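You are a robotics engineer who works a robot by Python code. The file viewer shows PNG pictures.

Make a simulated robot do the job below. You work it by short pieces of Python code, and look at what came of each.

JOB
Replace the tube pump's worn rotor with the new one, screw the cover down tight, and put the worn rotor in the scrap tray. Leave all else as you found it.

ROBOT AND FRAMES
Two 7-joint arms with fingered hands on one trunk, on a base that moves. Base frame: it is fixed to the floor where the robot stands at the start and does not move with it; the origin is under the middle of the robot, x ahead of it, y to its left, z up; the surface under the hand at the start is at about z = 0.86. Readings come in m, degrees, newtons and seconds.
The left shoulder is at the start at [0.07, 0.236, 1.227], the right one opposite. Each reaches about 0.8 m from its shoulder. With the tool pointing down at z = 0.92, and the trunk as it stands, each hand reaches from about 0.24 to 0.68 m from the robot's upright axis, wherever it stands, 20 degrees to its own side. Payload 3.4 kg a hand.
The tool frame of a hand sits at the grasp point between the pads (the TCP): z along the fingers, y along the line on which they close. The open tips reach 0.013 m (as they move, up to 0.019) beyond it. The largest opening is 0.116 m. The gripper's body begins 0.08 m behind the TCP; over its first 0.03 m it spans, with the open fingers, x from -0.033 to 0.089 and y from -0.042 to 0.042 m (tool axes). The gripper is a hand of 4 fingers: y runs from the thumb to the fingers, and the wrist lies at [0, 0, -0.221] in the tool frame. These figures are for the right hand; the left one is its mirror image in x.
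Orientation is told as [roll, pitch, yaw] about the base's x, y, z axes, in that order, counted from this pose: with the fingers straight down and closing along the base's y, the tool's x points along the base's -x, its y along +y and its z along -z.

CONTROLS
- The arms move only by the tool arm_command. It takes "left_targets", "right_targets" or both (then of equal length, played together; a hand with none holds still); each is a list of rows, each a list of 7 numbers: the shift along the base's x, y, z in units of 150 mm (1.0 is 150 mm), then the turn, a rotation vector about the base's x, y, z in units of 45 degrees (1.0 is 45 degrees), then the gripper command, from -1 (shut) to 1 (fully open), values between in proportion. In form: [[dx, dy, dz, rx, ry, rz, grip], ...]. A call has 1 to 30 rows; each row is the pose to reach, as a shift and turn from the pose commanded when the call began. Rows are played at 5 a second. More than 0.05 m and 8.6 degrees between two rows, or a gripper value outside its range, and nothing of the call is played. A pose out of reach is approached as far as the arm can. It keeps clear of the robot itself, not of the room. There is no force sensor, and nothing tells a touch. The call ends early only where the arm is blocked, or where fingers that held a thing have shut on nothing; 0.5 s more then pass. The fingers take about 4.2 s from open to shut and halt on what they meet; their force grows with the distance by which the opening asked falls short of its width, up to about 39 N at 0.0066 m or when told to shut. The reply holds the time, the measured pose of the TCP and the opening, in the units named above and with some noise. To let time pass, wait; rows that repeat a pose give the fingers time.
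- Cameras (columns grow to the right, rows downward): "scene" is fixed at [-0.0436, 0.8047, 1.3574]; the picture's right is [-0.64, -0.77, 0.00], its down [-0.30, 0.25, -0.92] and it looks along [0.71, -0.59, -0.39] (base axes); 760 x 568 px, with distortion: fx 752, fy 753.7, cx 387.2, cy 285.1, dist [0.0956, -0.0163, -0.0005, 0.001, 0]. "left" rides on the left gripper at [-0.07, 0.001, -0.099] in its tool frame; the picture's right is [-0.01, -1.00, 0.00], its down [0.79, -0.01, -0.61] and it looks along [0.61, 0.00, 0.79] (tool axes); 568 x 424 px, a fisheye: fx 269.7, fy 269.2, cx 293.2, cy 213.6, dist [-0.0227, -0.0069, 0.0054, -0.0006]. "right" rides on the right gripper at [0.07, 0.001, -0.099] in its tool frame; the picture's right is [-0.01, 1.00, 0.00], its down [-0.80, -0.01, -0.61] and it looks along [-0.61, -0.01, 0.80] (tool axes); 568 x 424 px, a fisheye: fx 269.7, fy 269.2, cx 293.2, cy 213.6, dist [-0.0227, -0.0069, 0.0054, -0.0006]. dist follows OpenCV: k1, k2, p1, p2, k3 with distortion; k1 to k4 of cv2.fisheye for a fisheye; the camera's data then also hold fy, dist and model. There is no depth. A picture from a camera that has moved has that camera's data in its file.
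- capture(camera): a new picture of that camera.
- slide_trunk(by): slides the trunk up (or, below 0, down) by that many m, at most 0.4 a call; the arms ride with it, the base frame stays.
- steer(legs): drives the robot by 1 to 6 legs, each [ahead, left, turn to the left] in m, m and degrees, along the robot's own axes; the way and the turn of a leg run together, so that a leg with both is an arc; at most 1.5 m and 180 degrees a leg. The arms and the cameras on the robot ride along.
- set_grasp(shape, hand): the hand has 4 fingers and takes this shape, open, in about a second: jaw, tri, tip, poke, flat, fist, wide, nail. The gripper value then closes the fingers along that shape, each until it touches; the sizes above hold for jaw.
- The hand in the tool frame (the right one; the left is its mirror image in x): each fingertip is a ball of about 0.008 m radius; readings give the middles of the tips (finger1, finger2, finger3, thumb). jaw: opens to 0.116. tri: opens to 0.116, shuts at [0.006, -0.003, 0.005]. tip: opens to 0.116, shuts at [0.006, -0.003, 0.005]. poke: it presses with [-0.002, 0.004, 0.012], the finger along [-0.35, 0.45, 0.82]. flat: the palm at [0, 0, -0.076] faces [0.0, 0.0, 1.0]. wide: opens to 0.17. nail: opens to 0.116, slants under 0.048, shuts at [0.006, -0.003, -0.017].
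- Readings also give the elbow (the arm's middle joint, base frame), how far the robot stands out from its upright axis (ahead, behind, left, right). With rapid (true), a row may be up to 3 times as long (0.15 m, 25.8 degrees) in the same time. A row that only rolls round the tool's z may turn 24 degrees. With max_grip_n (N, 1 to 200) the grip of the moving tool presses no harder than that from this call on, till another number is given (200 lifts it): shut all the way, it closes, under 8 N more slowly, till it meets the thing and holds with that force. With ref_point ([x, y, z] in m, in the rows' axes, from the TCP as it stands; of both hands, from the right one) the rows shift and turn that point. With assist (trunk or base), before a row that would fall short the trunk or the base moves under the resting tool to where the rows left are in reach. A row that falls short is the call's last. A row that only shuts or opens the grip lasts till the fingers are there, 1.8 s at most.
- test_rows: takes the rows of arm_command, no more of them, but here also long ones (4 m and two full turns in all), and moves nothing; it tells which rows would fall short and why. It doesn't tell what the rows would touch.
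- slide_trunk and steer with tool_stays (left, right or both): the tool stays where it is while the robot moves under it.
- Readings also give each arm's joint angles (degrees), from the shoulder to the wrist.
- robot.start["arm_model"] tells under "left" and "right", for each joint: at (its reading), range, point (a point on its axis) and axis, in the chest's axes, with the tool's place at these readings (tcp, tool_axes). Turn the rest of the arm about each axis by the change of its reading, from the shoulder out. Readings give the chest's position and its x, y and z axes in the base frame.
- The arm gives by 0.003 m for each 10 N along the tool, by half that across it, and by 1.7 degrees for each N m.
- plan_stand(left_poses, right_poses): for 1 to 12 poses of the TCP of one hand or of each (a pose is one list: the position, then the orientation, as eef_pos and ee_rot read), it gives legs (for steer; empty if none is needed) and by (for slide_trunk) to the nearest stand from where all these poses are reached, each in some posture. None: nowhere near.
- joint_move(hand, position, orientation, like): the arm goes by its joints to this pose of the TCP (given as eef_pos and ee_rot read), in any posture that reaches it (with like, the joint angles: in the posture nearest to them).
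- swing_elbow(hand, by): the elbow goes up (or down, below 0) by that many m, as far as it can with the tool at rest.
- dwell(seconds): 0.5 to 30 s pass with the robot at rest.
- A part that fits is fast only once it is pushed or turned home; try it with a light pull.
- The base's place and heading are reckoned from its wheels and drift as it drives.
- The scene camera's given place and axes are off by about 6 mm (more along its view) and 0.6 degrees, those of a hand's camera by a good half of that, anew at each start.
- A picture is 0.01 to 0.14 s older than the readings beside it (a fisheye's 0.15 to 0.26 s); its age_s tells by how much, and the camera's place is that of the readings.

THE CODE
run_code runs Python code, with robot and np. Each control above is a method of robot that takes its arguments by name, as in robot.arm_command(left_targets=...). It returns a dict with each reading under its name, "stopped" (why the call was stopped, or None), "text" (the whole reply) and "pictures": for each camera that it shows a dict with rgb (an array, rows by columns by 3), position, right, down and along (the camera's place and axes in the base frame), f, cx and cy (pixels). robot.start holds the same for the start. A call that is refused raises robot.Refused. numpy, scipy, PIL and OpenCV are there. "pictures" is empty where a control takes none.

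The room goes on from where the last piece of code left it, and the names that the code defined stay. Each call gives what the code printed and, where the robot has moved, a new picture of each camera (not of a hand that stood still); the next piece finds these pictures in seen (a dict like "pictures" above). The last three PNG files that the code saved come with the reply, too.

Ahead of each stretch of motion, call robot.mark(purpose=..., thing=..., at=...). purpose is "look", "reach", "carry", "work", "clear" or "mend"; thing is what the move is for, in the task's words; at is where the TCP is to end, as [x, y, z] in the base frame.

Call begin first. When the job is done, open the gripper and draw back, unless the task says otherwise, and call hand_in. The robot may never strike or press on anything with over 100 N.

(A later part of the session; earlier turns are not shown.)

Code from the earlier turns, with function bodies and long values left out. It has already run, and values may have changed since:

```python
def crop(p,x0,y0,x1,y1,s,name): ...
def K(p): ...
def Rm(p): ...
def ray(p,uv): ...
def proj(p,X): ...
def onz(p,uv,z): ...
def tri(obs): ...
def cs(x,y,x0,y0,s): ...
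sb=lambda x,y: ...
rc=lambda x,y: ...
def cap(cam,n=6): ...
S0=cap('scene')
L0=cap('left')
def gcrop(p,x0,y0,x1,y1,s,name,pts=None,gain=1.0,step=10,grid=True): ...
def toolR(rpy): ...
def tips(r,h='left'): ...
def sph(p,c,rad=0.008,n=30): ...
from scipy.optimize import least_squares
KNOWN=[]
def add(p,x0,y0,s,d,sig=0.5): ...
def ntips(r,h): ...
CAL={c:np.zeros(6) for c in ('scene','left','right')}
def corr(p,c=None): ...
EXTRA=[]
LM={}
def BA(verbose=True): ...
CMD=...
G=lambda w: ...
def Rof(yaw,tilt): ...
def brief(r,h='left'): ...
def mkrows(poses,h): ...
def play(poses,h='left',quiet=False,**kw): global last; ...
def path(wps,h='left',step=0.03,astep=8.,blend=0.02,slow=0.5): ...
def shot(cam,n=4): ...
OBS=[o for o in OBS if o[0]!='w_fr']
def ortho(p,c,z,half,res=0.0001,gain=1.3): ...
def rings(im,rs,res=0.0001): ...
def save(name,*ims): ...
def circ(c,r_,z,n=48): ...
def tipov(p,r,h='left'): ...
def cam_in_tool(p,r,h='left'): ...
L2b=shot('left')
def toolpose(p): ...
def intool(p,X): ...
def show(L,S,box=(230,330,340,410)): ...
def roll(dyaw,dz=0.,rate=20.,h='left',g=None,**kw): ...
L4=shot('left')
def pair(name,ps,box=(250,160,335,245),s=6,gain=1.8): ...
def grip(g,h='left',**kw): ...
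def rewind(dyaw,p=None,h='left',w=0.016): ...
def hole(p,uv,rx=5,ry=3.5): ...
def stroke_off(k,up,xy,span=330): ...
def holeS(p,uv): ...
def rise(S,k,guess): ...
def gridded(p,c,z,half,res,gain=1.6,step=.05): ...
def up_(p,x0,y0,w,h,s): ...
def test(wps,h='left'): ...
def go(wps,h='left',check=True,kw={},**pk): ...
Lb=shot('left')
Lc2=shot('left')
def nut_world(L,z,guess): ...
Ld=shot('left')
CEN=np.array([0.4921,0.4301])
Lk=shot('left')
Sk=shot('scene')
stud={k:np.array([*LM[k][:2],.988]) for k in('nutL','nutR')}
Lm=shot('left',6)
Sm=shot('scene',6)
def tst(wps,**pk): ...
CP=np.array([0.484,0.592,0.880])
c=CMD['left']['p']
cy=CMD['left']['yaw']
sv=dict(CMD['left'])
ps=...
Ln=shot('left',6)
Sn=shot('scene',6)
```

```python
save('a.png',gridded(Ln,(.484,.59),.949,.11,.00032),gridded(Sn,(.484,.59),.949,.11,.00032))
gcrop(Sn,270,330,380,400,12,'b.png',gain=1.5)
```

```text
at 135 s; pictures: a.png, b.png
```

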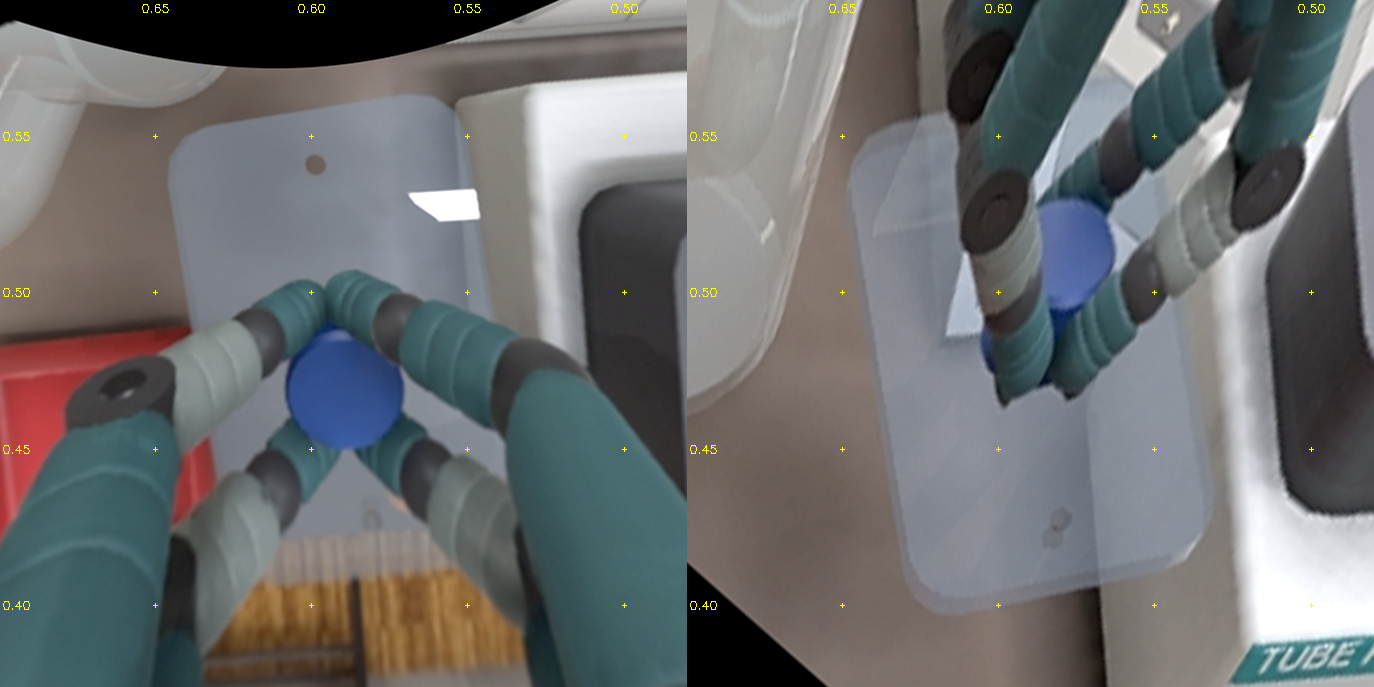

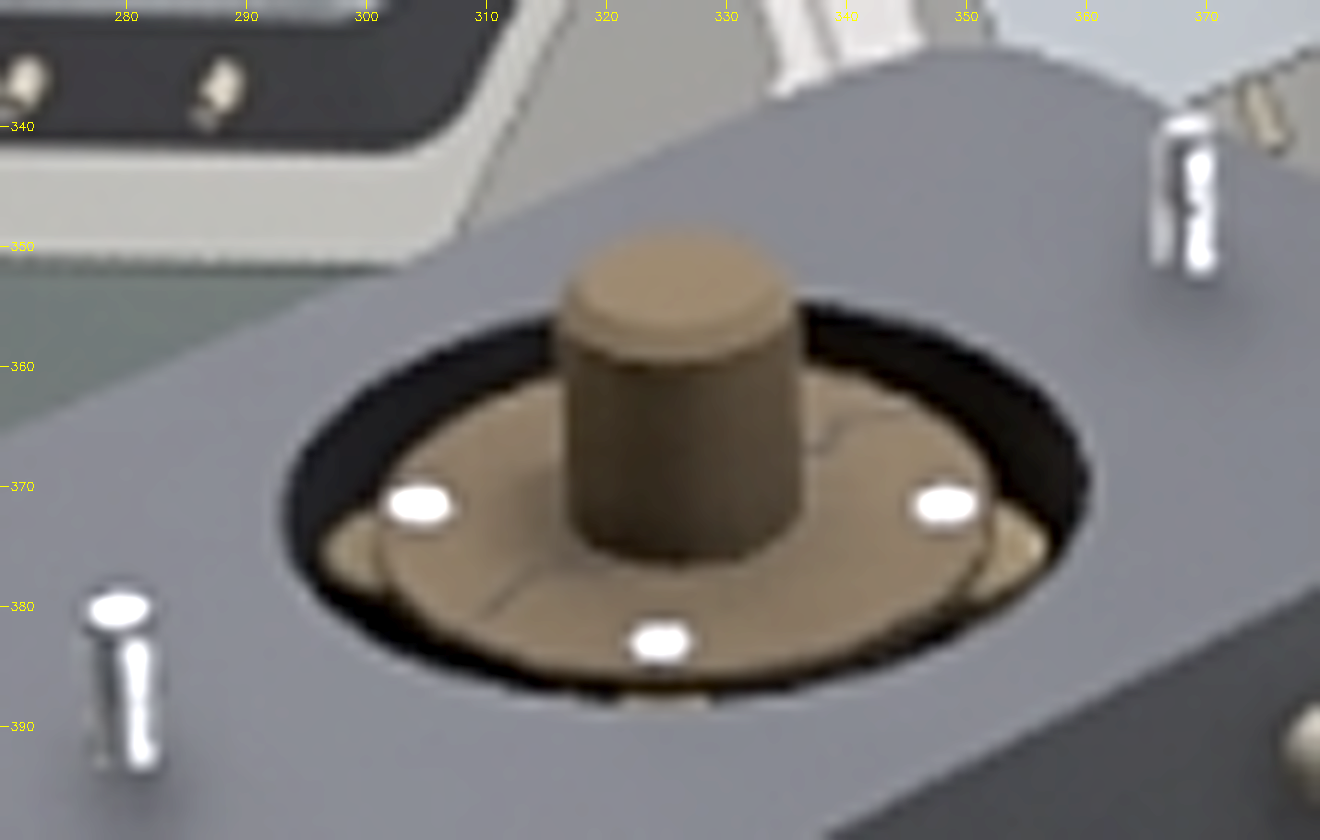

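```python
def trunk(by,**kw):
    global last
    r=robot.slide_trunk(by=by,**kw);last=r
    for h in('left','right'):
        if kw.get('tool_stays') not in(h,'both'): CMD[h]['p']=CMD[h]['p']+[0,0,by]
    brief(r);return r
r=trunk(-0.08);print(r['right_eef_pos'])
Lo=shot('left');So=shot('scene');print(toolpose(Lo)[0])
save('a.png',gridded(Lo,(.484,.59),.869,.11,.00032),gridded(So,(.484,.59),.869,.11,.00032))
```

```text
t 136.8 stopped None pos [0.4845, 0.5922, 0.8848] rot [-0.1, -0.1, 4.4] w 0.0033 cmd [0.484 0.592 0.885] 4.5
  tips [[-0.019, 0.0101, 0.0041], [0.0183, 0.0071, 0.0038], [0.0188, -0.0088, 0.003], [-0.0208, -0.0038, 0.0029]] 
  joints [-62.3, 121.0, 27.0, 52.5, -53.4, 70.0, -106.5] elbow [0.216, 0.4634, 1.196] chest [0.0039, 0.0024, 1.1469] [-0.0026, -0.004, 0.1]
[0.4653, 0.0943, 1.0512]
[0.4845 0.5915 0.885 ]
at 137 s; pictures: scene, right, left, a.png
```

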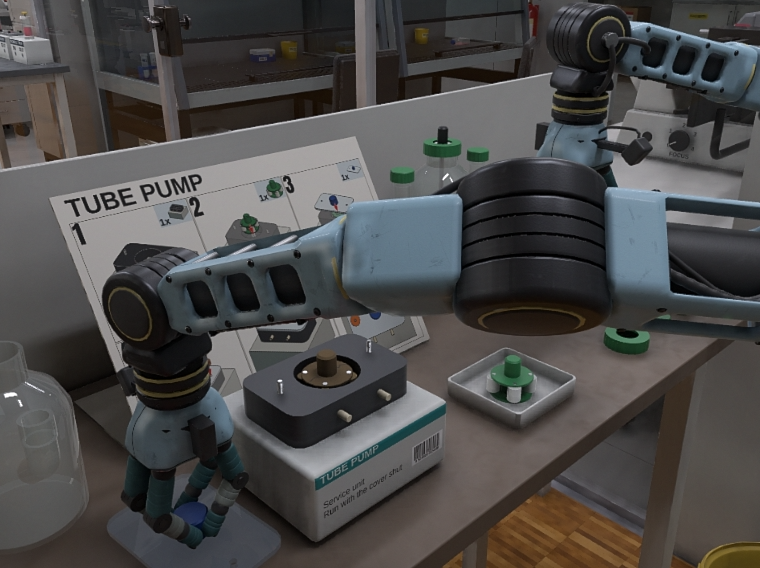

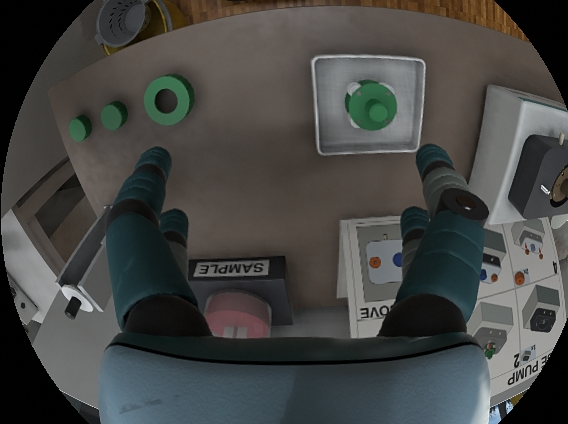

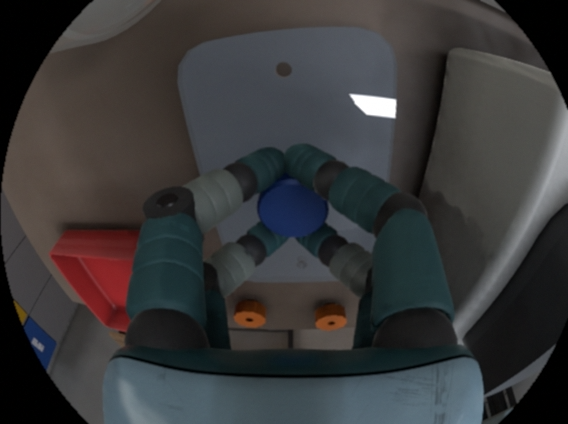

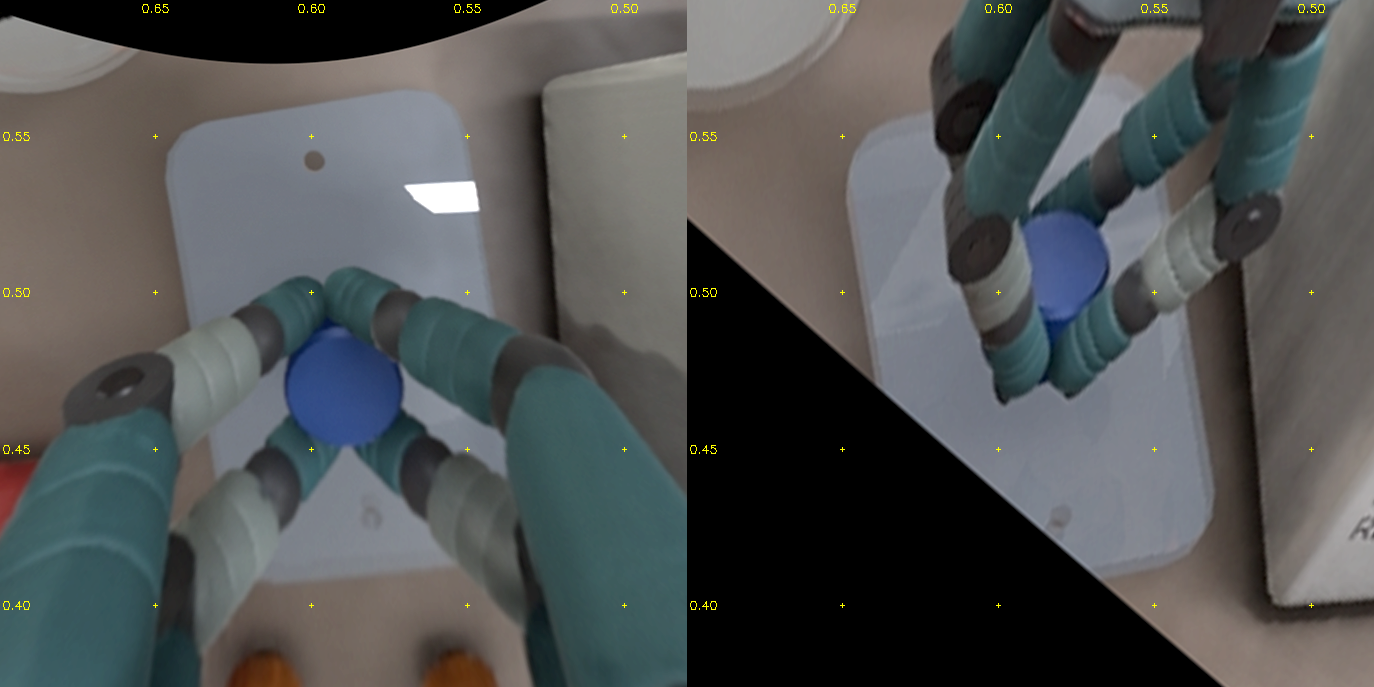

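```python
c=CMD['left'];Z2=np.zeros(2)
r=play([(c['p']+[0,0,-.004],4.5,Z2,-1.),(c['p']+[0,0,-.0065],4.5,Z2,-1.),(c['p']+[0,0,-.0065],4.5,Z2,G(.03))])
Lp=shot('left',6);Sp=shot('scene')
def u2(yaw): return np.array([np.cos(np.radians(yaw)),np.sin(np.radians(yaw)),0])
OFF=np.array([0.0,0.001,0.0])
WT=np.array([*CEN,0.991])-0.019*u2(4.5)
robot.mark(purpose='reach',thing='worn rotor',at=list(WT))
c=CMD['left']['p']
r=go([dict(p=c+[0,0,.04]),dict(p=[c[0],c[1]-.005,1.03],g=G(.036)),dict(p=WT+OFF+[0,0.01,.04]),dict(p=WT+OFF+[0,0,.022])],step=.028,blend=.03,slow=.3)
Lq=shot('left',6);Sq=shot('scene');print(toolpose(Lq)[0],WT)
pair('a.png',[Lo,Lp],box=(150,10,440,340),s=2.5,gain=1.5)
gcrop(Lq,220,70,360,210,7,'b.png',np.vstack([proj(corr(Lq),circ(CEN,.01,.992))]+[proj(corr(Lq),LM[k]) for k in('w_fl','w_fr','w_nl','w_nr')]),gain=1.4)
```

```text
t 138.7 stopped None pos [0.4839, 0.5913, 0.8768] rot [-0.2, -0.2, 4.4] w 0.0214 cmd [0.484  0.592  0.8785] 4.5
  tips [[-0.0193, 0.0101, 0.0008], [0.019, 0.0058, -0.0003], [0.0185, -0.0091, 0.0005], [-0.0201, -0.0153, 0.0021]] 
  joints [-63.5, 121.1, 27.2, 52.2, -52.8, 69.2, -106.9] elbow [0.2191, 0.4625, 1.1904] chest [0.0039, 0.0025, 1.1468] [-0.0026, -0.004, 0.1]
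13 rows
t 141.9 stopped None pos [0.4732, 0.4289, 1.0129] rot [0.0, -0.1, 4.5] w 0.0362 cmd [0.4732 0.4296 1.013 ] 4.5
  tips [[-0.0197, 0.0263, 0.0036], [0.0182, 0.0256, 0.0041], [0.0191, -0.0259, 0.0038], [-0.019, -0.0258, 0.0047]] 
  joints [-27.8, 123.7, 20.4, 89.3, -60.1, 79.8, -74.8] elbow [0.1678, 0.4585, 1.2783] chest [0.0037, 0.0021, 1.1469] [-0.0026, -0.004, 0.1]
[0.4731 0.429  1.0139] [0.4732 0.4286 0.991 ]
at 142 s; pictures: scene, left, a.png, b.png
```

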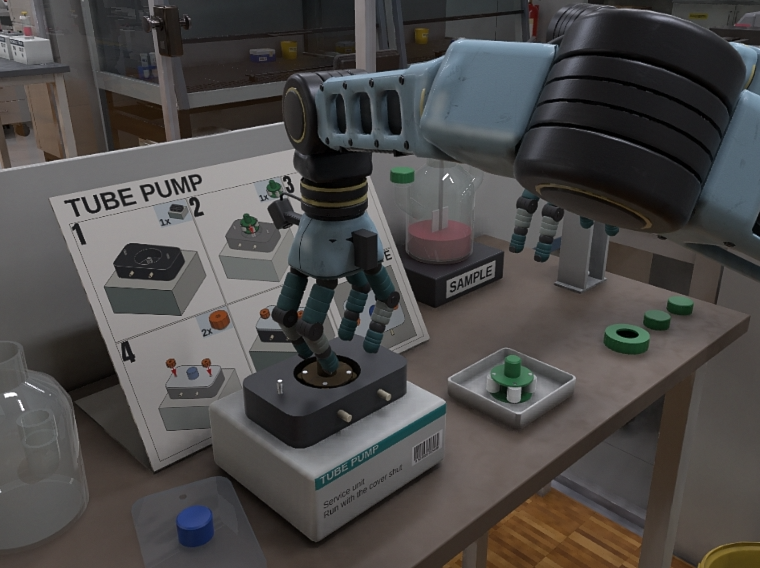

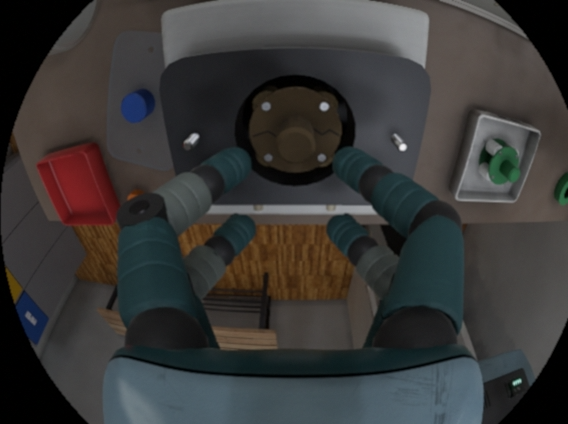

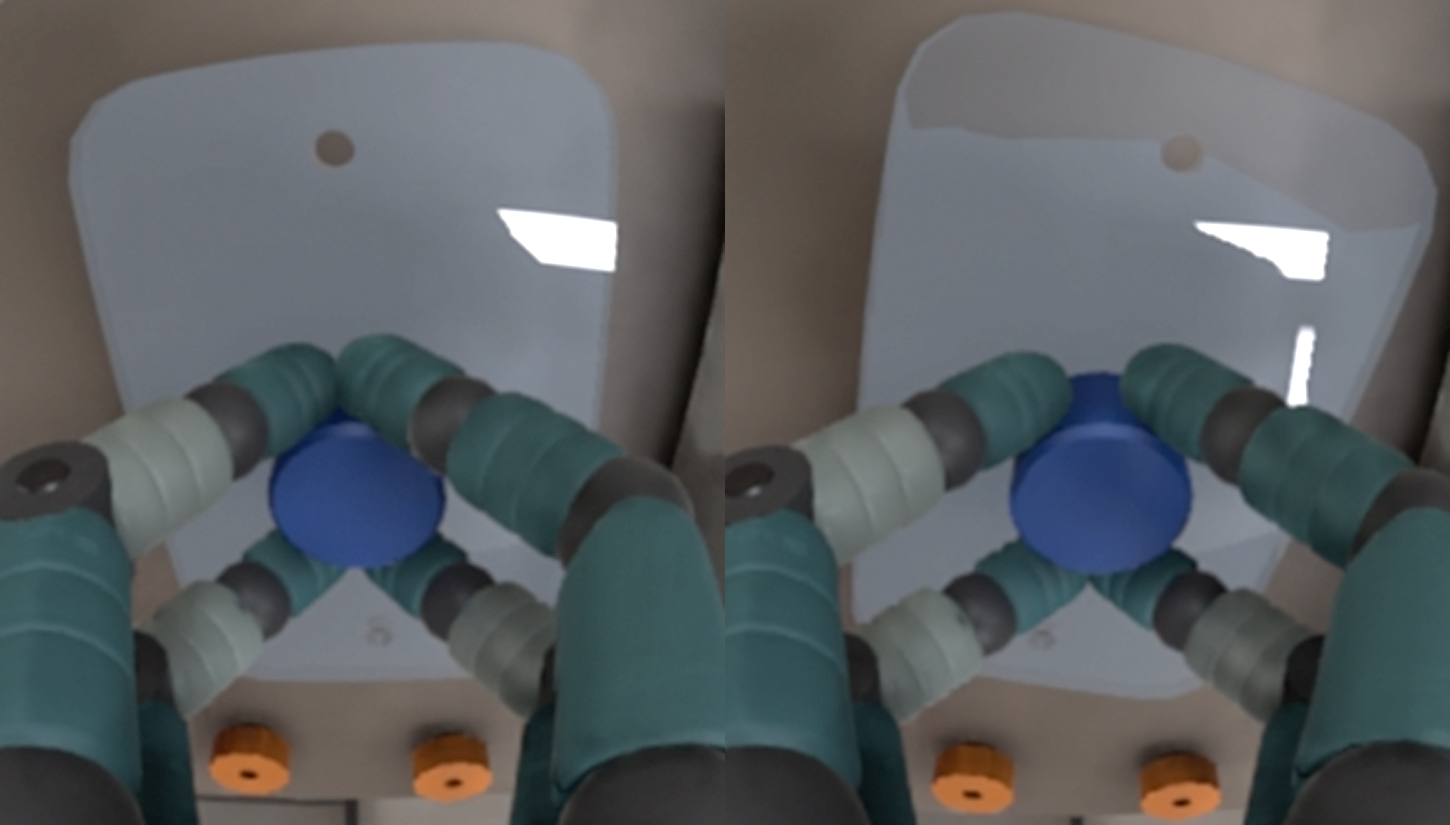

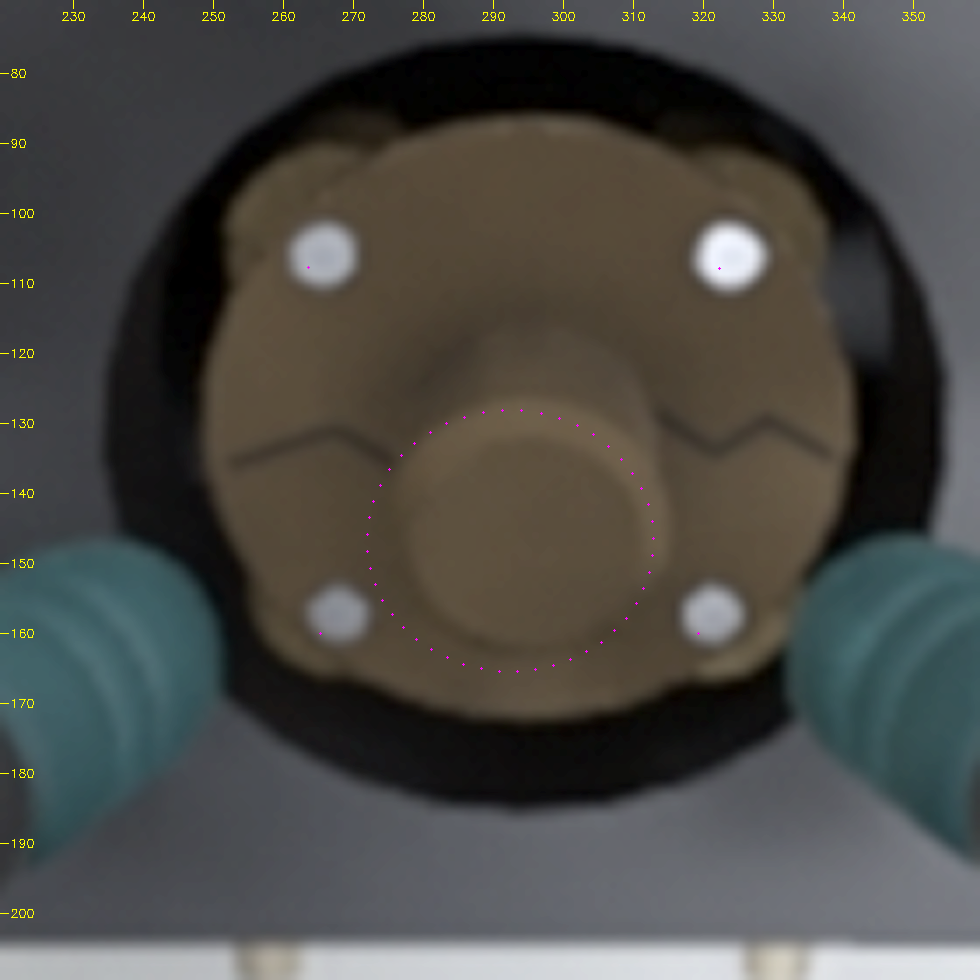

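```python
save('a.png',gridded(Lq,(.47,.59),.863,.13,.00036),gridded(Sq,(.47,.59),.863,.13,.00036))
gcrop(Sq,120,430,340,568,6,'b.png',gain=1.5,step=20)
def blob(p,uv,rad,bright=True,ch=None):
    im=p['rgb'].astype(float);im=im.sum(2) if ch is None else im[...,ch]
    if not bright: im=-im
    u,v=uv;R_=int(rad)+1
    for _ in range(8):
        Y,X=np.mgrid[int(v)-R_:int(v)+R_+2,int(u)-R_:int(u)+R_+2];m=(X-u)**2+(Y-v)**2<rad**2
        I=im[Y,X];lo=np.percentile(I[m],25);hi=np.percentile(I[m],95);w=np.clip((I-lo)/(hi-lo)*2.5-.8,0,1)*m
        u,v=(w*X).sum()/w.sum(),(w*Y).sum()/w.sum()
    return np.array([u,v])
for k in('w_fl','w_nl','w_nr'): print(k,blob(Sn,proj(corr(Sn),LM[k]),4),blob(Sq,proj(corr(Sn),LM[k]),4))
print([blob(S,proj(corr(S),LM['barb1']),6) for S in(S0,Sn,Sq)])
gcrop(Lq,175,100,420,170,6,'c.png',gain=1.3)
```

```text
w_fl [304.5084 371.5252] [304.5017 371.5098]
w_nl [324.6032 383.0333] [324.5502 383.0364]
w_nr [348.38   371.5518] [348.406  371.6308]
[array([346.9946, 415.8971]), array([346.57  , 415.4086]), array([347.1301, 416.1651])]
at 142 s; pictures: a.png, b.png, c.png
```

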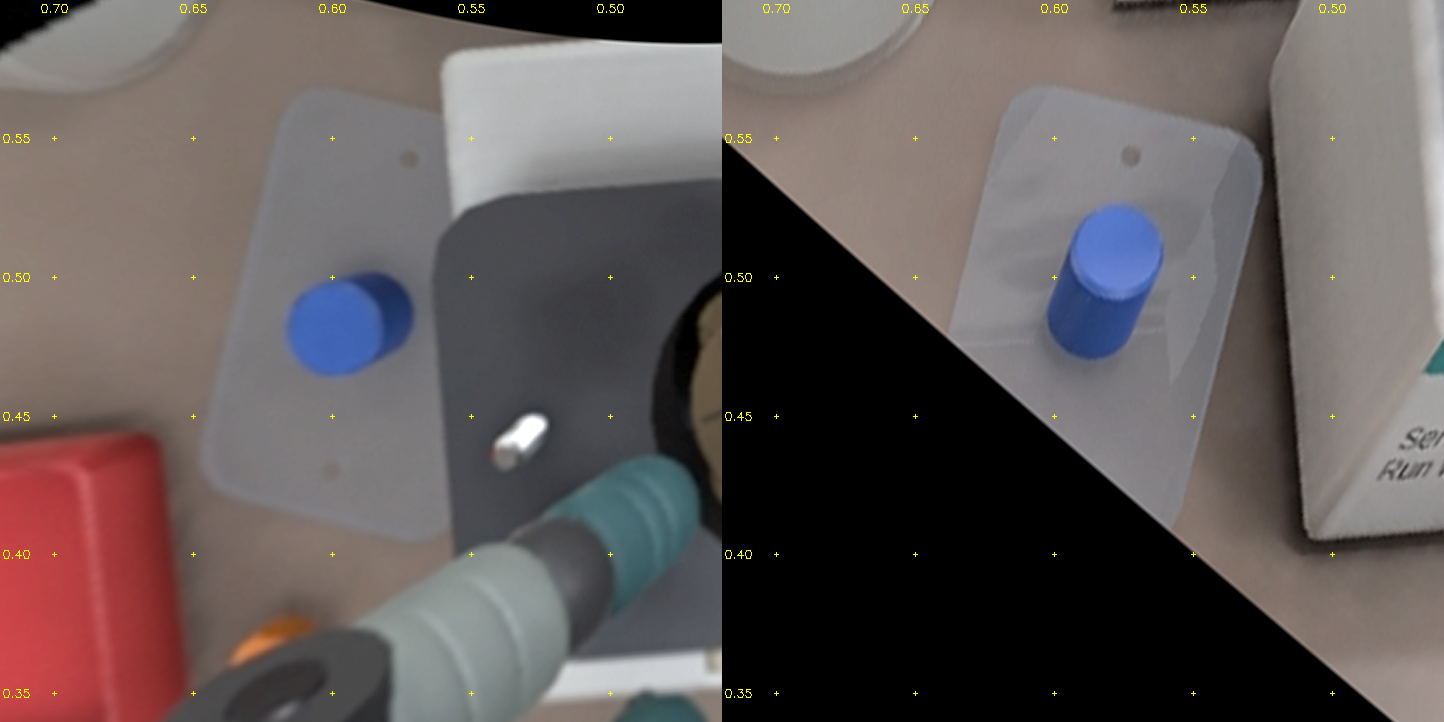

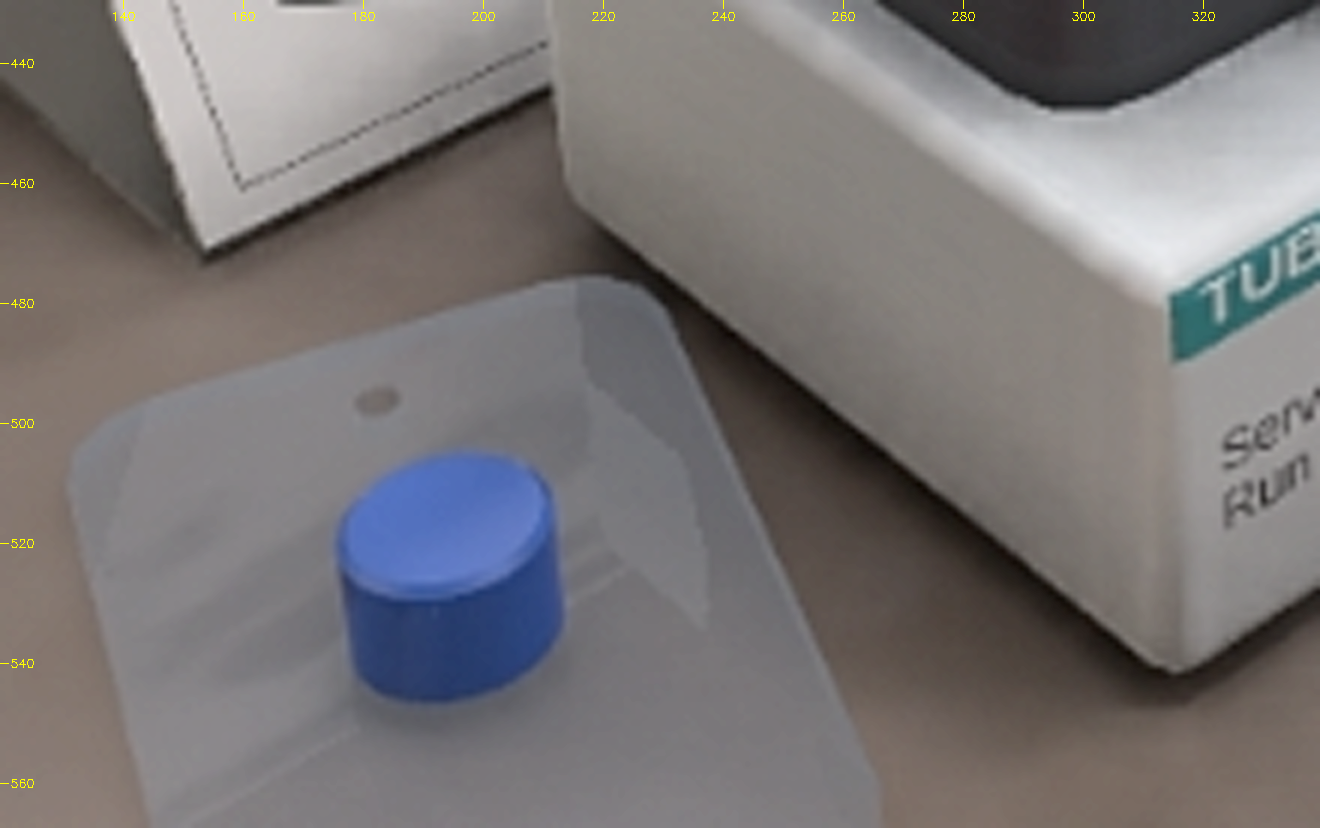

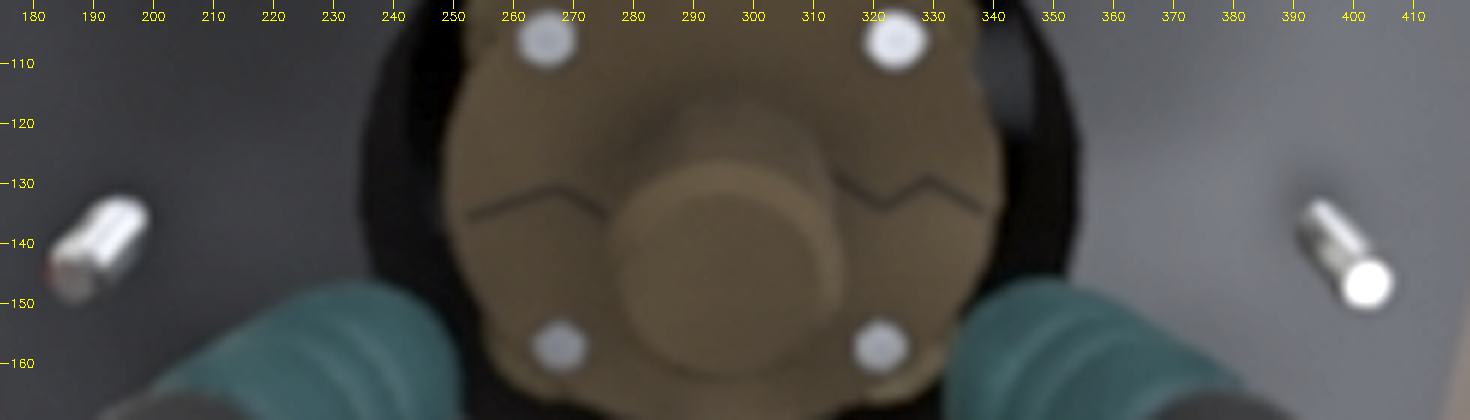

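```python
for k,uv in dict(w_fl=(265.6,106),w_fr=(323.8,106.2),w_nl=(267.8,157.3),w_nr=(321.3,157.3)).items(): OBS.append((k,Lq,blob(Lq,uv,7.5),.3))
add(Lq,175,100,6,dict(studL=(75,281),studR=(1367,284),wtop=(719,284)),.6)
add(Sn,270,330,12,dict(studL=(119,610),studR=(1187,124),wtop=(677,281)),.4)
add(Lk,230,40,5,dict(studL=(318,135),studR=(311,1013),w_nl=(186,472),w_fl=(445,473),knob=(314,688)),.5)
add(Lm,230,40,5,dict(studL=(294,164),studR=(300,1170)),.5)
add(Lc2,230,130,6,dict(nutR=(346,302),knob=(391,779),studL=(414,990)),.6)
OBS.append(('nutR',Ld,hole(Ld,(291,205),9,8),.4))
def BA2():
    names=sorted({o[0] for o in OBS})
    for n in names:
        if n not in LM: LM[n]=tri([(corr(p),uv) for k,p,uv,s in OBS if k==n])[0]
    cams=['scene','left','right'];pics=list({id(o[1]):o[1] for o in OBS if o[1]['cam']!='scene'}.values())
    x0=np.concatenate([CAL[c] for c in cams]+[LM[n] for n in names]+[np.zeros(6*len(pics))]);b=18+3*len(names)
    def f(x):
        C={c:x[6*i:6*i+6] for i,c in enumerate(cams)};M={n:x[18+3*i:21+3*i] for i,n in enumerate(names)};N={id(p):x[b+6*i:b+6*i+6] for i,p in enumerate(pics)}
        cache={}
        def cp(p):
            if id(p) not in cache: cache[id(p)]=corr(p,C[p['cam']]+N.get(id(p),0))
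            return cache[id(p)]
        r=[(proj(cp(p),M[k])-uv)/s for k,p,uv,s in OBS]+[(proj(corr(p,C[p['cam']]),X)-uv)/s for X,p,uv,s in KNOWN]
        r.append(C['scene']/np.array([.005,.005,.009,.01,.01,.01]))
        for c in('left','right'): r.append(C[c]/np.array([.0025,.0025,.004,.006,.006,.006]))
        for v in N.values(): r.append(v/np.array([.0006]*3+[.0015]*3))
        for e in EXTRA: r.append(np.array(e(M)))
        return np.concatenate(r)
    s=least_squares(f,x0,x_scale=.001,loss='soft_l1',f_scale=2,max_nfev=12)
    sd=np.sqrt(np.diag(np.linalg.inv(s.jac.T@s.jac)))
    for i,c in enumerate(cams): CAL[c]=s.x[6*i:6*i+6];print(c,CAL[c][:3]*1000,np.degrees(CAL[c][3:]),(sd[6*i:6*i+3]*1000).round(1))
    for i,n in enumerate(names): LM[n]=s.x[18+3*i:21+3*i];print(n,LM[n],(sd[18+3*i:21+3*i]*1000).round(1))
    print('rms',np.sqrt(np.mean(s.fun**2)),[(OBS[i][0],OBS[i][1]['cam'],s.fun[2*i:2*i+2].round(1)) for i in range(len(OBS)) if np.abs(s.fun[2*i:2*i+2]).max()>2])
    print((s.x[b:].reshape(-1,6)*1000).round(1))
EXTRA.append(lambda M:list((M['studL']-M['nutL'])[:2]/.0002)+list((M['studR']-M['nutR'])[:2]/.0002)+[(M['studL'][2]-M['studR'][2])/.0002,(M['w_fr'][2]-M['w_fl'][2])/.0002])
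BA2()
WC=np.mean([LM[k] for k in('w_fl','w_fr','w_nl','w_nr')],0);print(WC)
X=np.mean([onz(corr(Lq),uv,WC[2]) for k,p,uv,s in OBS if p is Lq and k.startswith('w_')],0);print(X,intool(Lq,X+[0,0,.013]))
```

```text
scene [ 4.8948  3.1744 -8.0724] [ 0.4777 -0.1427 -0.1272] [1.4 1.5 1.4]
left [ 1.0015  0.5571 -1.8118] [-0.3241  0.2497 -0.2619] [0.5 0.5 0.5]
right [-0.5141  1.5684 -0.5071] [ 0.3157 -0.0012 -0.1349] [0.6 0.6 0.6]
barb1 [0.4285 0.451  0.9592] [0.4 0.4 0.6]
barb2 [0.4329 0.3989 0.9592] [0.4 0.4 0.6]
cap1 [ 0.4579 -0.1301  0.8748] [1.3 2.1 1.7]
cap2 [ 0.4634 -0.1997  0.8749] [1.4 2.5 1.8]
knob [0.4924 0.4299 0.9996] [0.3 0.3 0.5]
nutL [0.4879 0.4875 0.9958] [0.3 0.3 0.5]
nutR [0.4968 0.3722 0.9959] [0.3 0.3 0.5]
p_fl [0.4784 0.1932 0.8887] [0.7 0.7 0.7]
p_fr [0.4812 0.162  0.8887] [0.9 0.8 0.8]
p_nl [0.4471 0.1908 0.8886] [0.7 0.7 0.8]
p_nr [0.4499 0.1597 0.8887] [0.7 0.7 0.8]
ring [ 0.4507 -0.0454  0.8764] [1.1 1.5 1.5]
rtop [0.4642 0.1761 0.9089] [0.7 0.7 0.9]
studL [0.4879 0.4875 0.9876] [0.3 0.3 0.5]
studR [0.4968 0.3722 0.9877] [0.3 0.4 0.5]
t_fl [0.5109 0.2372 0.8828] [0.8 0.7 0.8]
t_fr [0.5203 0.1232 0.8826] [0.9 0.8 0.9]
t_nl [0.4074 0.2291 0.883 ] [0.7 0.7 0.8]
t_nr [0.4166 0.1156 0.8826] [0.8 0.8 0.8]
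w_fl [0.5067 0.4465 0.973 ] [0.3 0.3 0.5]
w_fr [0.5091 0.4156 0.973 ] [0.3 0.3 0.5]
w_nl [0.4758 0.444  0.973 ] [0.3 0.3 0.5]
w_nr [0.4783 0.4131 0.9729] [0.3 0.3 0.5]
wtop [0.4925 0.43   0.9945] [0.4 0.4 0.6]
rms 0.4485693531622861 []
[[-0.1  0.2  0.1  0.2  0.1 -0.1]
 [-0.1 -0.2 -0.1 -0.4  0.5 -0.3]
 [ 0.2 -0.5 -0.2 -0.6 -0.5 -0.4]
 [ 0.2  0.3  0.1  0.3  0.1  0.1]
 [-0.5  0.9 -0.4  0.8  0.5 -0.2]
 [-0.2 -0.4  0.  -0.7 -0.3  0.6]
 [ 0.4  0.1  0.2  0.1  0.  -0.4]
 [-0.4 -0.4 -0.4  0.1  0.1  0.2]
 [ 0.3  0.2  0.   0.2 -0.2 -0. ]]
[0.4925 0.4298 0.973 ]
[0.4935 0.4294 0.973 ] [-0.0204 -0.0012  0.0279]
at 142 s; pictures: none, as the robot has not moved
```

```python
CEN=WC[:2].copy()
c=CMD['left']['p']
r=go([dict(p=[c[0]+.0012,c[1]-.0008,0.9908],g=G(.031))],step=.012,slow=.3,check=False)
Lr=shot('left',6)
def pins_on(L,keys,z,rad=8):
    return {k:onz(corr(L),blob(L,proj(corr(L),LM[k]),rad),z) for k in keys}
q=pins_on(Lr,['w_fl','w_fr'],WC[2]);X=WC+np.mean([q[k]-LM[k] for k in q],0);print(q,np.linalg.norm(q['w_fl']-q['w_fr']),intool(Lr,X+[0,0,.013]),toolpose(Lr)[0])
gcrop(Lr,220,70,360,210,7,'b.png',np.vstack([proj(corr(Lr),circ(X,.0095,.993)),tipov(Lr,r)]+[proj(corr(Lr),q[k]) for k in q]),gain=1.4)
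```

```text
4 rows
t 143.1 stopped None pos [0.4737, 0.4272, 0.9909] rot [-0.1, -0.1, 4.4] w 0.0296 cmd [0.4744 0.4288 0.9908] 4.5
  tips [[-0.0194, 0.0232, 0.0044], [0.0187, 0.0225, 0.0051], [0.0187, -0.0226, 0.0047], [-0.0184, -0.0238, 0.0049]] 
  joints [-30.2, 123.3, 19.9, 90.2, -60.9, 76.5, -74.3] elbow [0.1761, 0.4582, 1.2705] chest [0.0038, 0.002, 1.1469] [-0.0026, -0.004, 0.1]
{'w_fl': array([0.5067, 0.4463, 0.973 ]), 'w_fr': array([0.509 , 0.4157, 0.973 ])} 0.03074843272887553 [-0.0188  0.0019  0.005 ] [0.4738 0.4264 0.991 ]
at 143 s; pictures: scene, left, b.png
```

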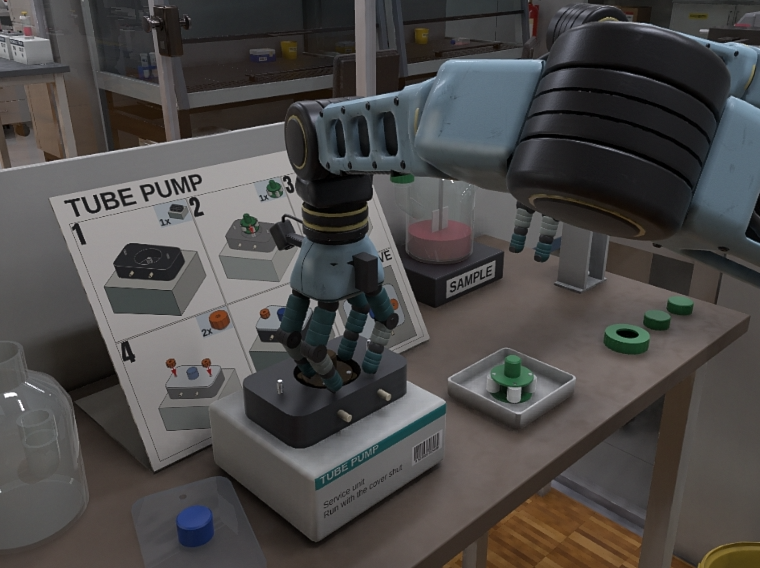

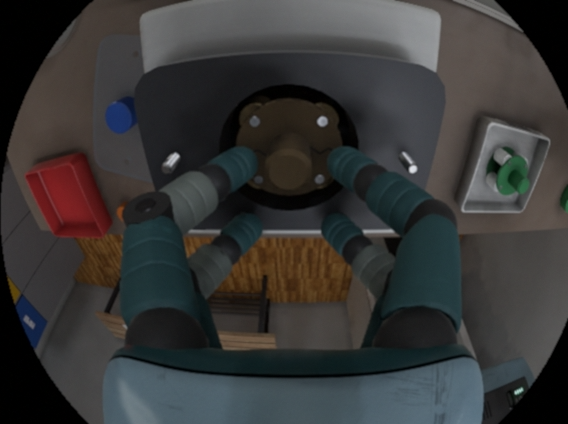

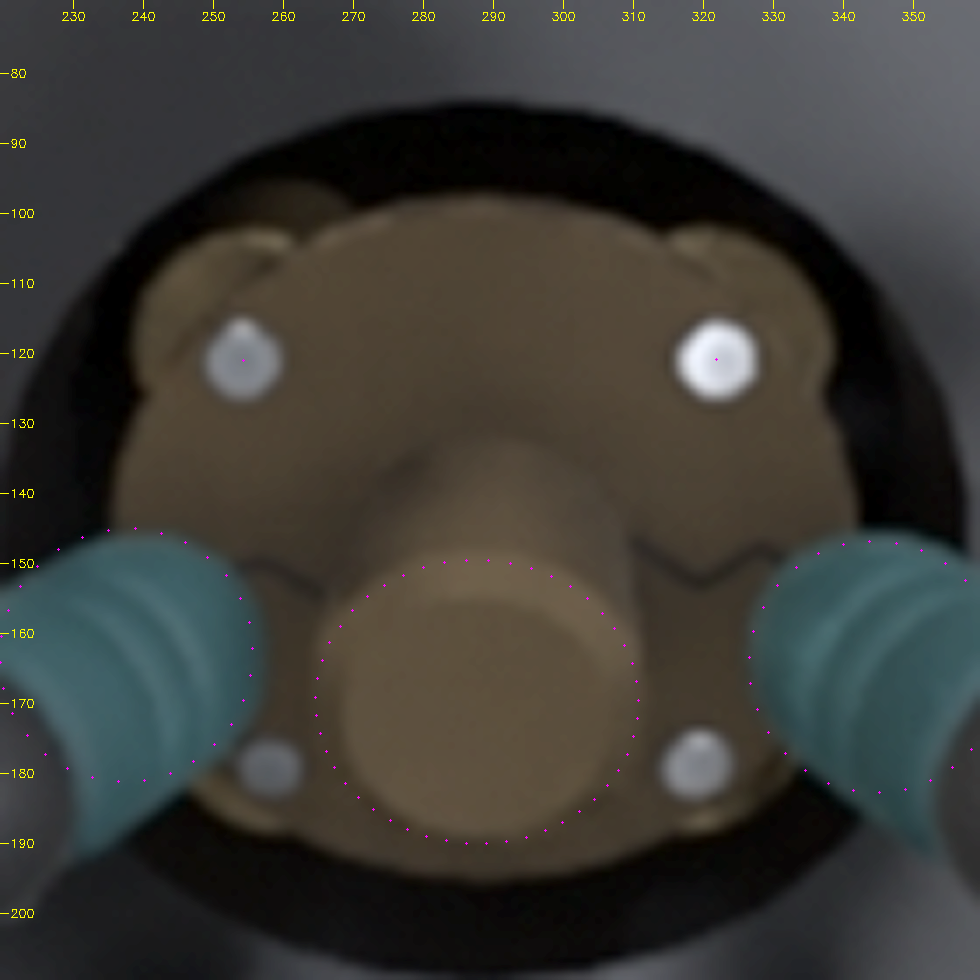

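```python
c=CMD['left'];pp=c['p']+[0,0.0012,0]
r=play([(pp,4.5,Z2,G(.026)),(pp,4.5,Z2,-1.)],max_grip_n=15)
Ls=shot('left',6);Ss=shot('scene')
q=pins_on(Ls,['w_fl','w_fr'],WC[2]);X=WC+np.mean([q[k]-LM[k] for k in q],0);print(q,intool(Ls,X+[0,0,.013]),toolpose(Ls)[0])
pair('a.png',[Lr,Ls],box=(210,70,370,270),s=4,gain=1.6)
for (x,y),uv in zip([(403,124),(487,468),(133,262),(215,556)],[(112,85),(97,182),(31,76),(33,157)]): print(tri([(corr(L0),cs(x,y,50,20,5)),(corr(L4),uv)]))
save('b.png',gridded(Lb,(.39,.7),.888,.09,.0004),gridded(L0,(.39,.7),.888,.09,.0004),gridded(L2b,(.39,.7),.888,.09,.0004))
```

```text
t 145.0 stopped None pos [0.4747, 0.4283, 0.9906] rot [-0.1, -0.1, 4.4] w 0.0119 cmd [0.4744 0.43   0.9908] 4.5
  tips [[-0.019, 0.0159, 0.0047], [0.0181, 0.005, 0.003], [0.0194, -0.0053, 0.0025], [-0.0191, -0.0134, 0.0044]] 
  joints [-30.2, 123.2, 19.8, 90.2, -61.0, 76.4, -74.4] elbow [0.1727, 0.4603, 1.2684] chest [0.0039, 0.002, 1.1469] [-0.0026, -0.004, 0.1]
{'w_fl': array([0.5077, 0.4472, 0.973 ]), 'w_fr': array([0.51  , 0.4163, 0.973 ])} [-0.0187  0.0011  0.0031] [0.4748 0.428  0.9891]
(array([0.4425, 0.6757, 0.865 ]), [0.0064, 0.0064])
(array([0.3342, 0.6582, 0.8822]), [0.0015, 0.0015])
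(array([0.4283, 0.7872, 0.8829]), [0.001, 0.001])
(array([0.3236, 0.7726, 0.8868]), [0.0004, 0.0004])
at 145 s; pictures: scene, left, a.png, b.png
```

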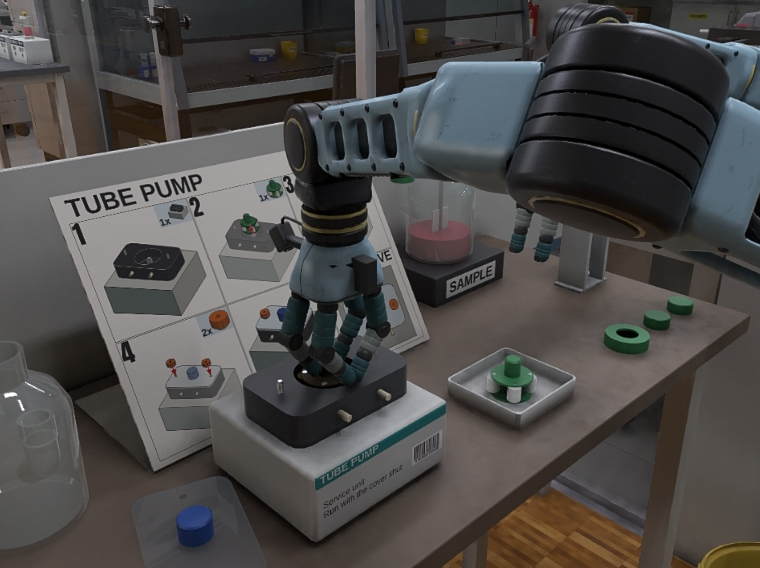

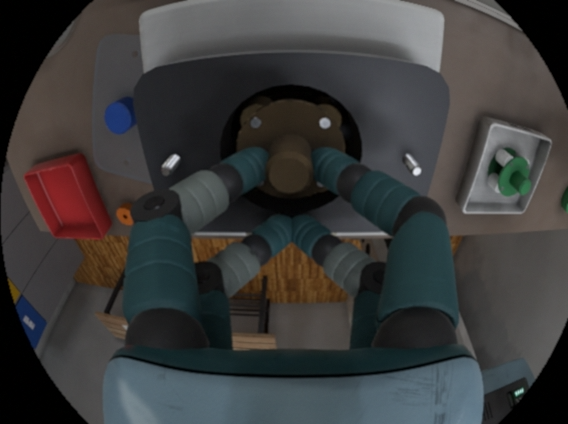

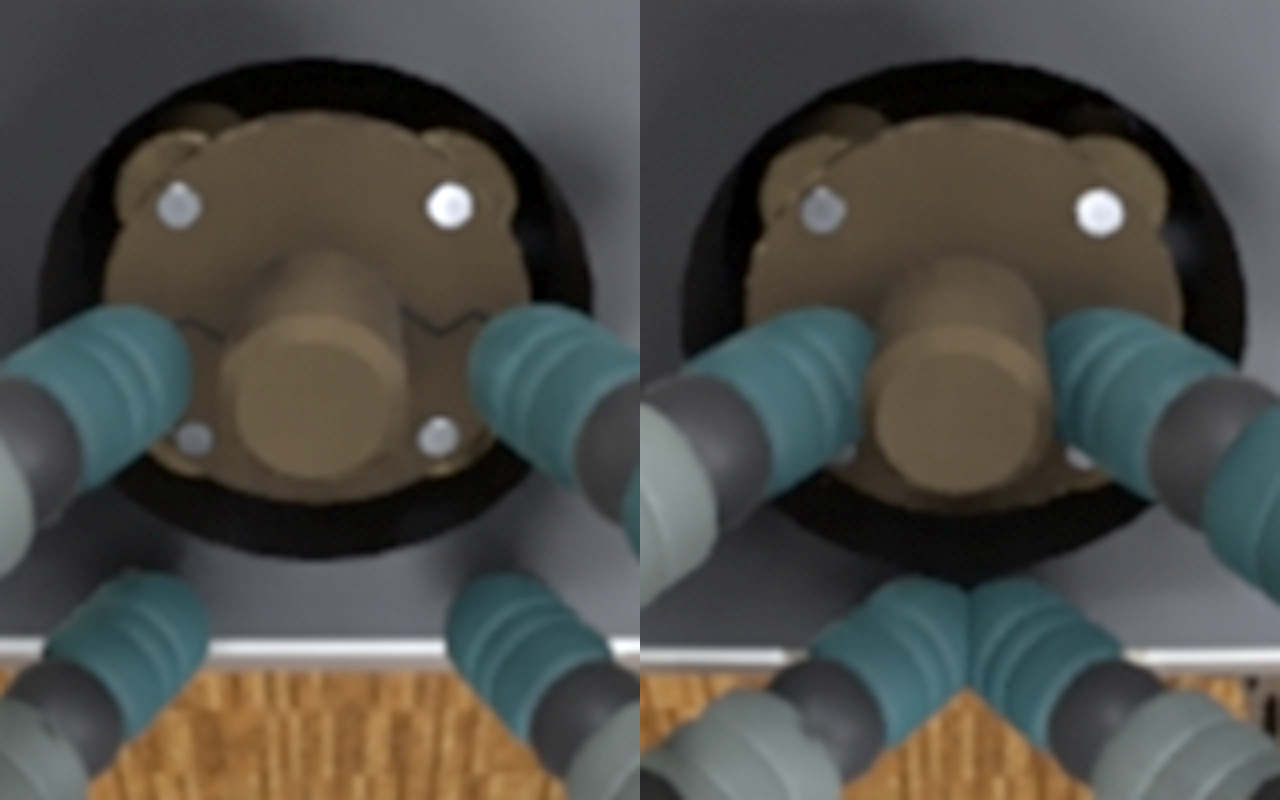

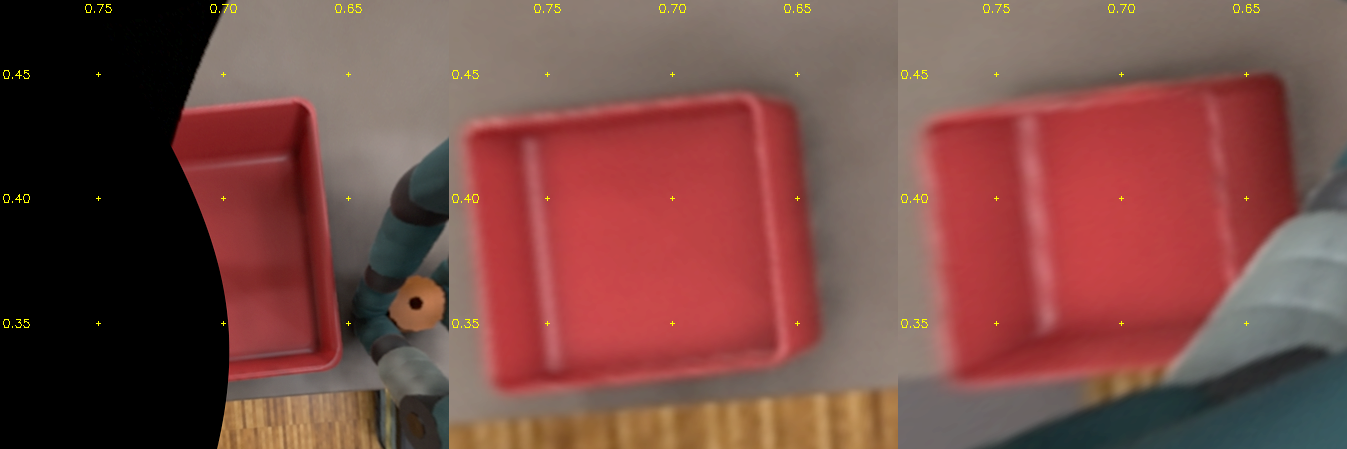

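```python
c=CMD['left']['p'];PW=c.copy()
robot.mark(purpose='work',thing='pull the worn rotor off its shaft',at=list(c+[0,0,.06]))
r=play([(c+[0,0,dz],4.5,Z2,-1.) for dz in(.002,.005,.009,.014,.02,.028,.038,.05,.058,.06)])
Lt=shot('left',6);St=shot('scene',6)
pair('a.png',[Ls,Lt],box=(210,60,370,260),s=4,gain=1.6)
gcrop(St,270,270,380,400,8,'b.png',gain=1.8)
```

```text
t 147.5 stopped None pos [0.4743, 0.4288, 1.0497] rot [-0.2, -0.1, 4.4] w 0.0119 cmd [0.4744 0.43   1.0508] 4.5
  tips [[-0.019, 0.0159, 0.0047], [0.0181, 0.005, 0.003], [0.0194, -0.0053, 0.0025], [-0.0191, -0.0134, 0.0044]] 
  joints [-25.6, 125.7, 21.8, 86.1, -57.6, 84.4, -76.3] elbow [0.168, 0.4518, 1.2883] chest [0.0038, 0.002, 1.1469] [-0.0026, -0.004, 0.1]
at 147 s; pictures: scene, left, a.png, b.png
```

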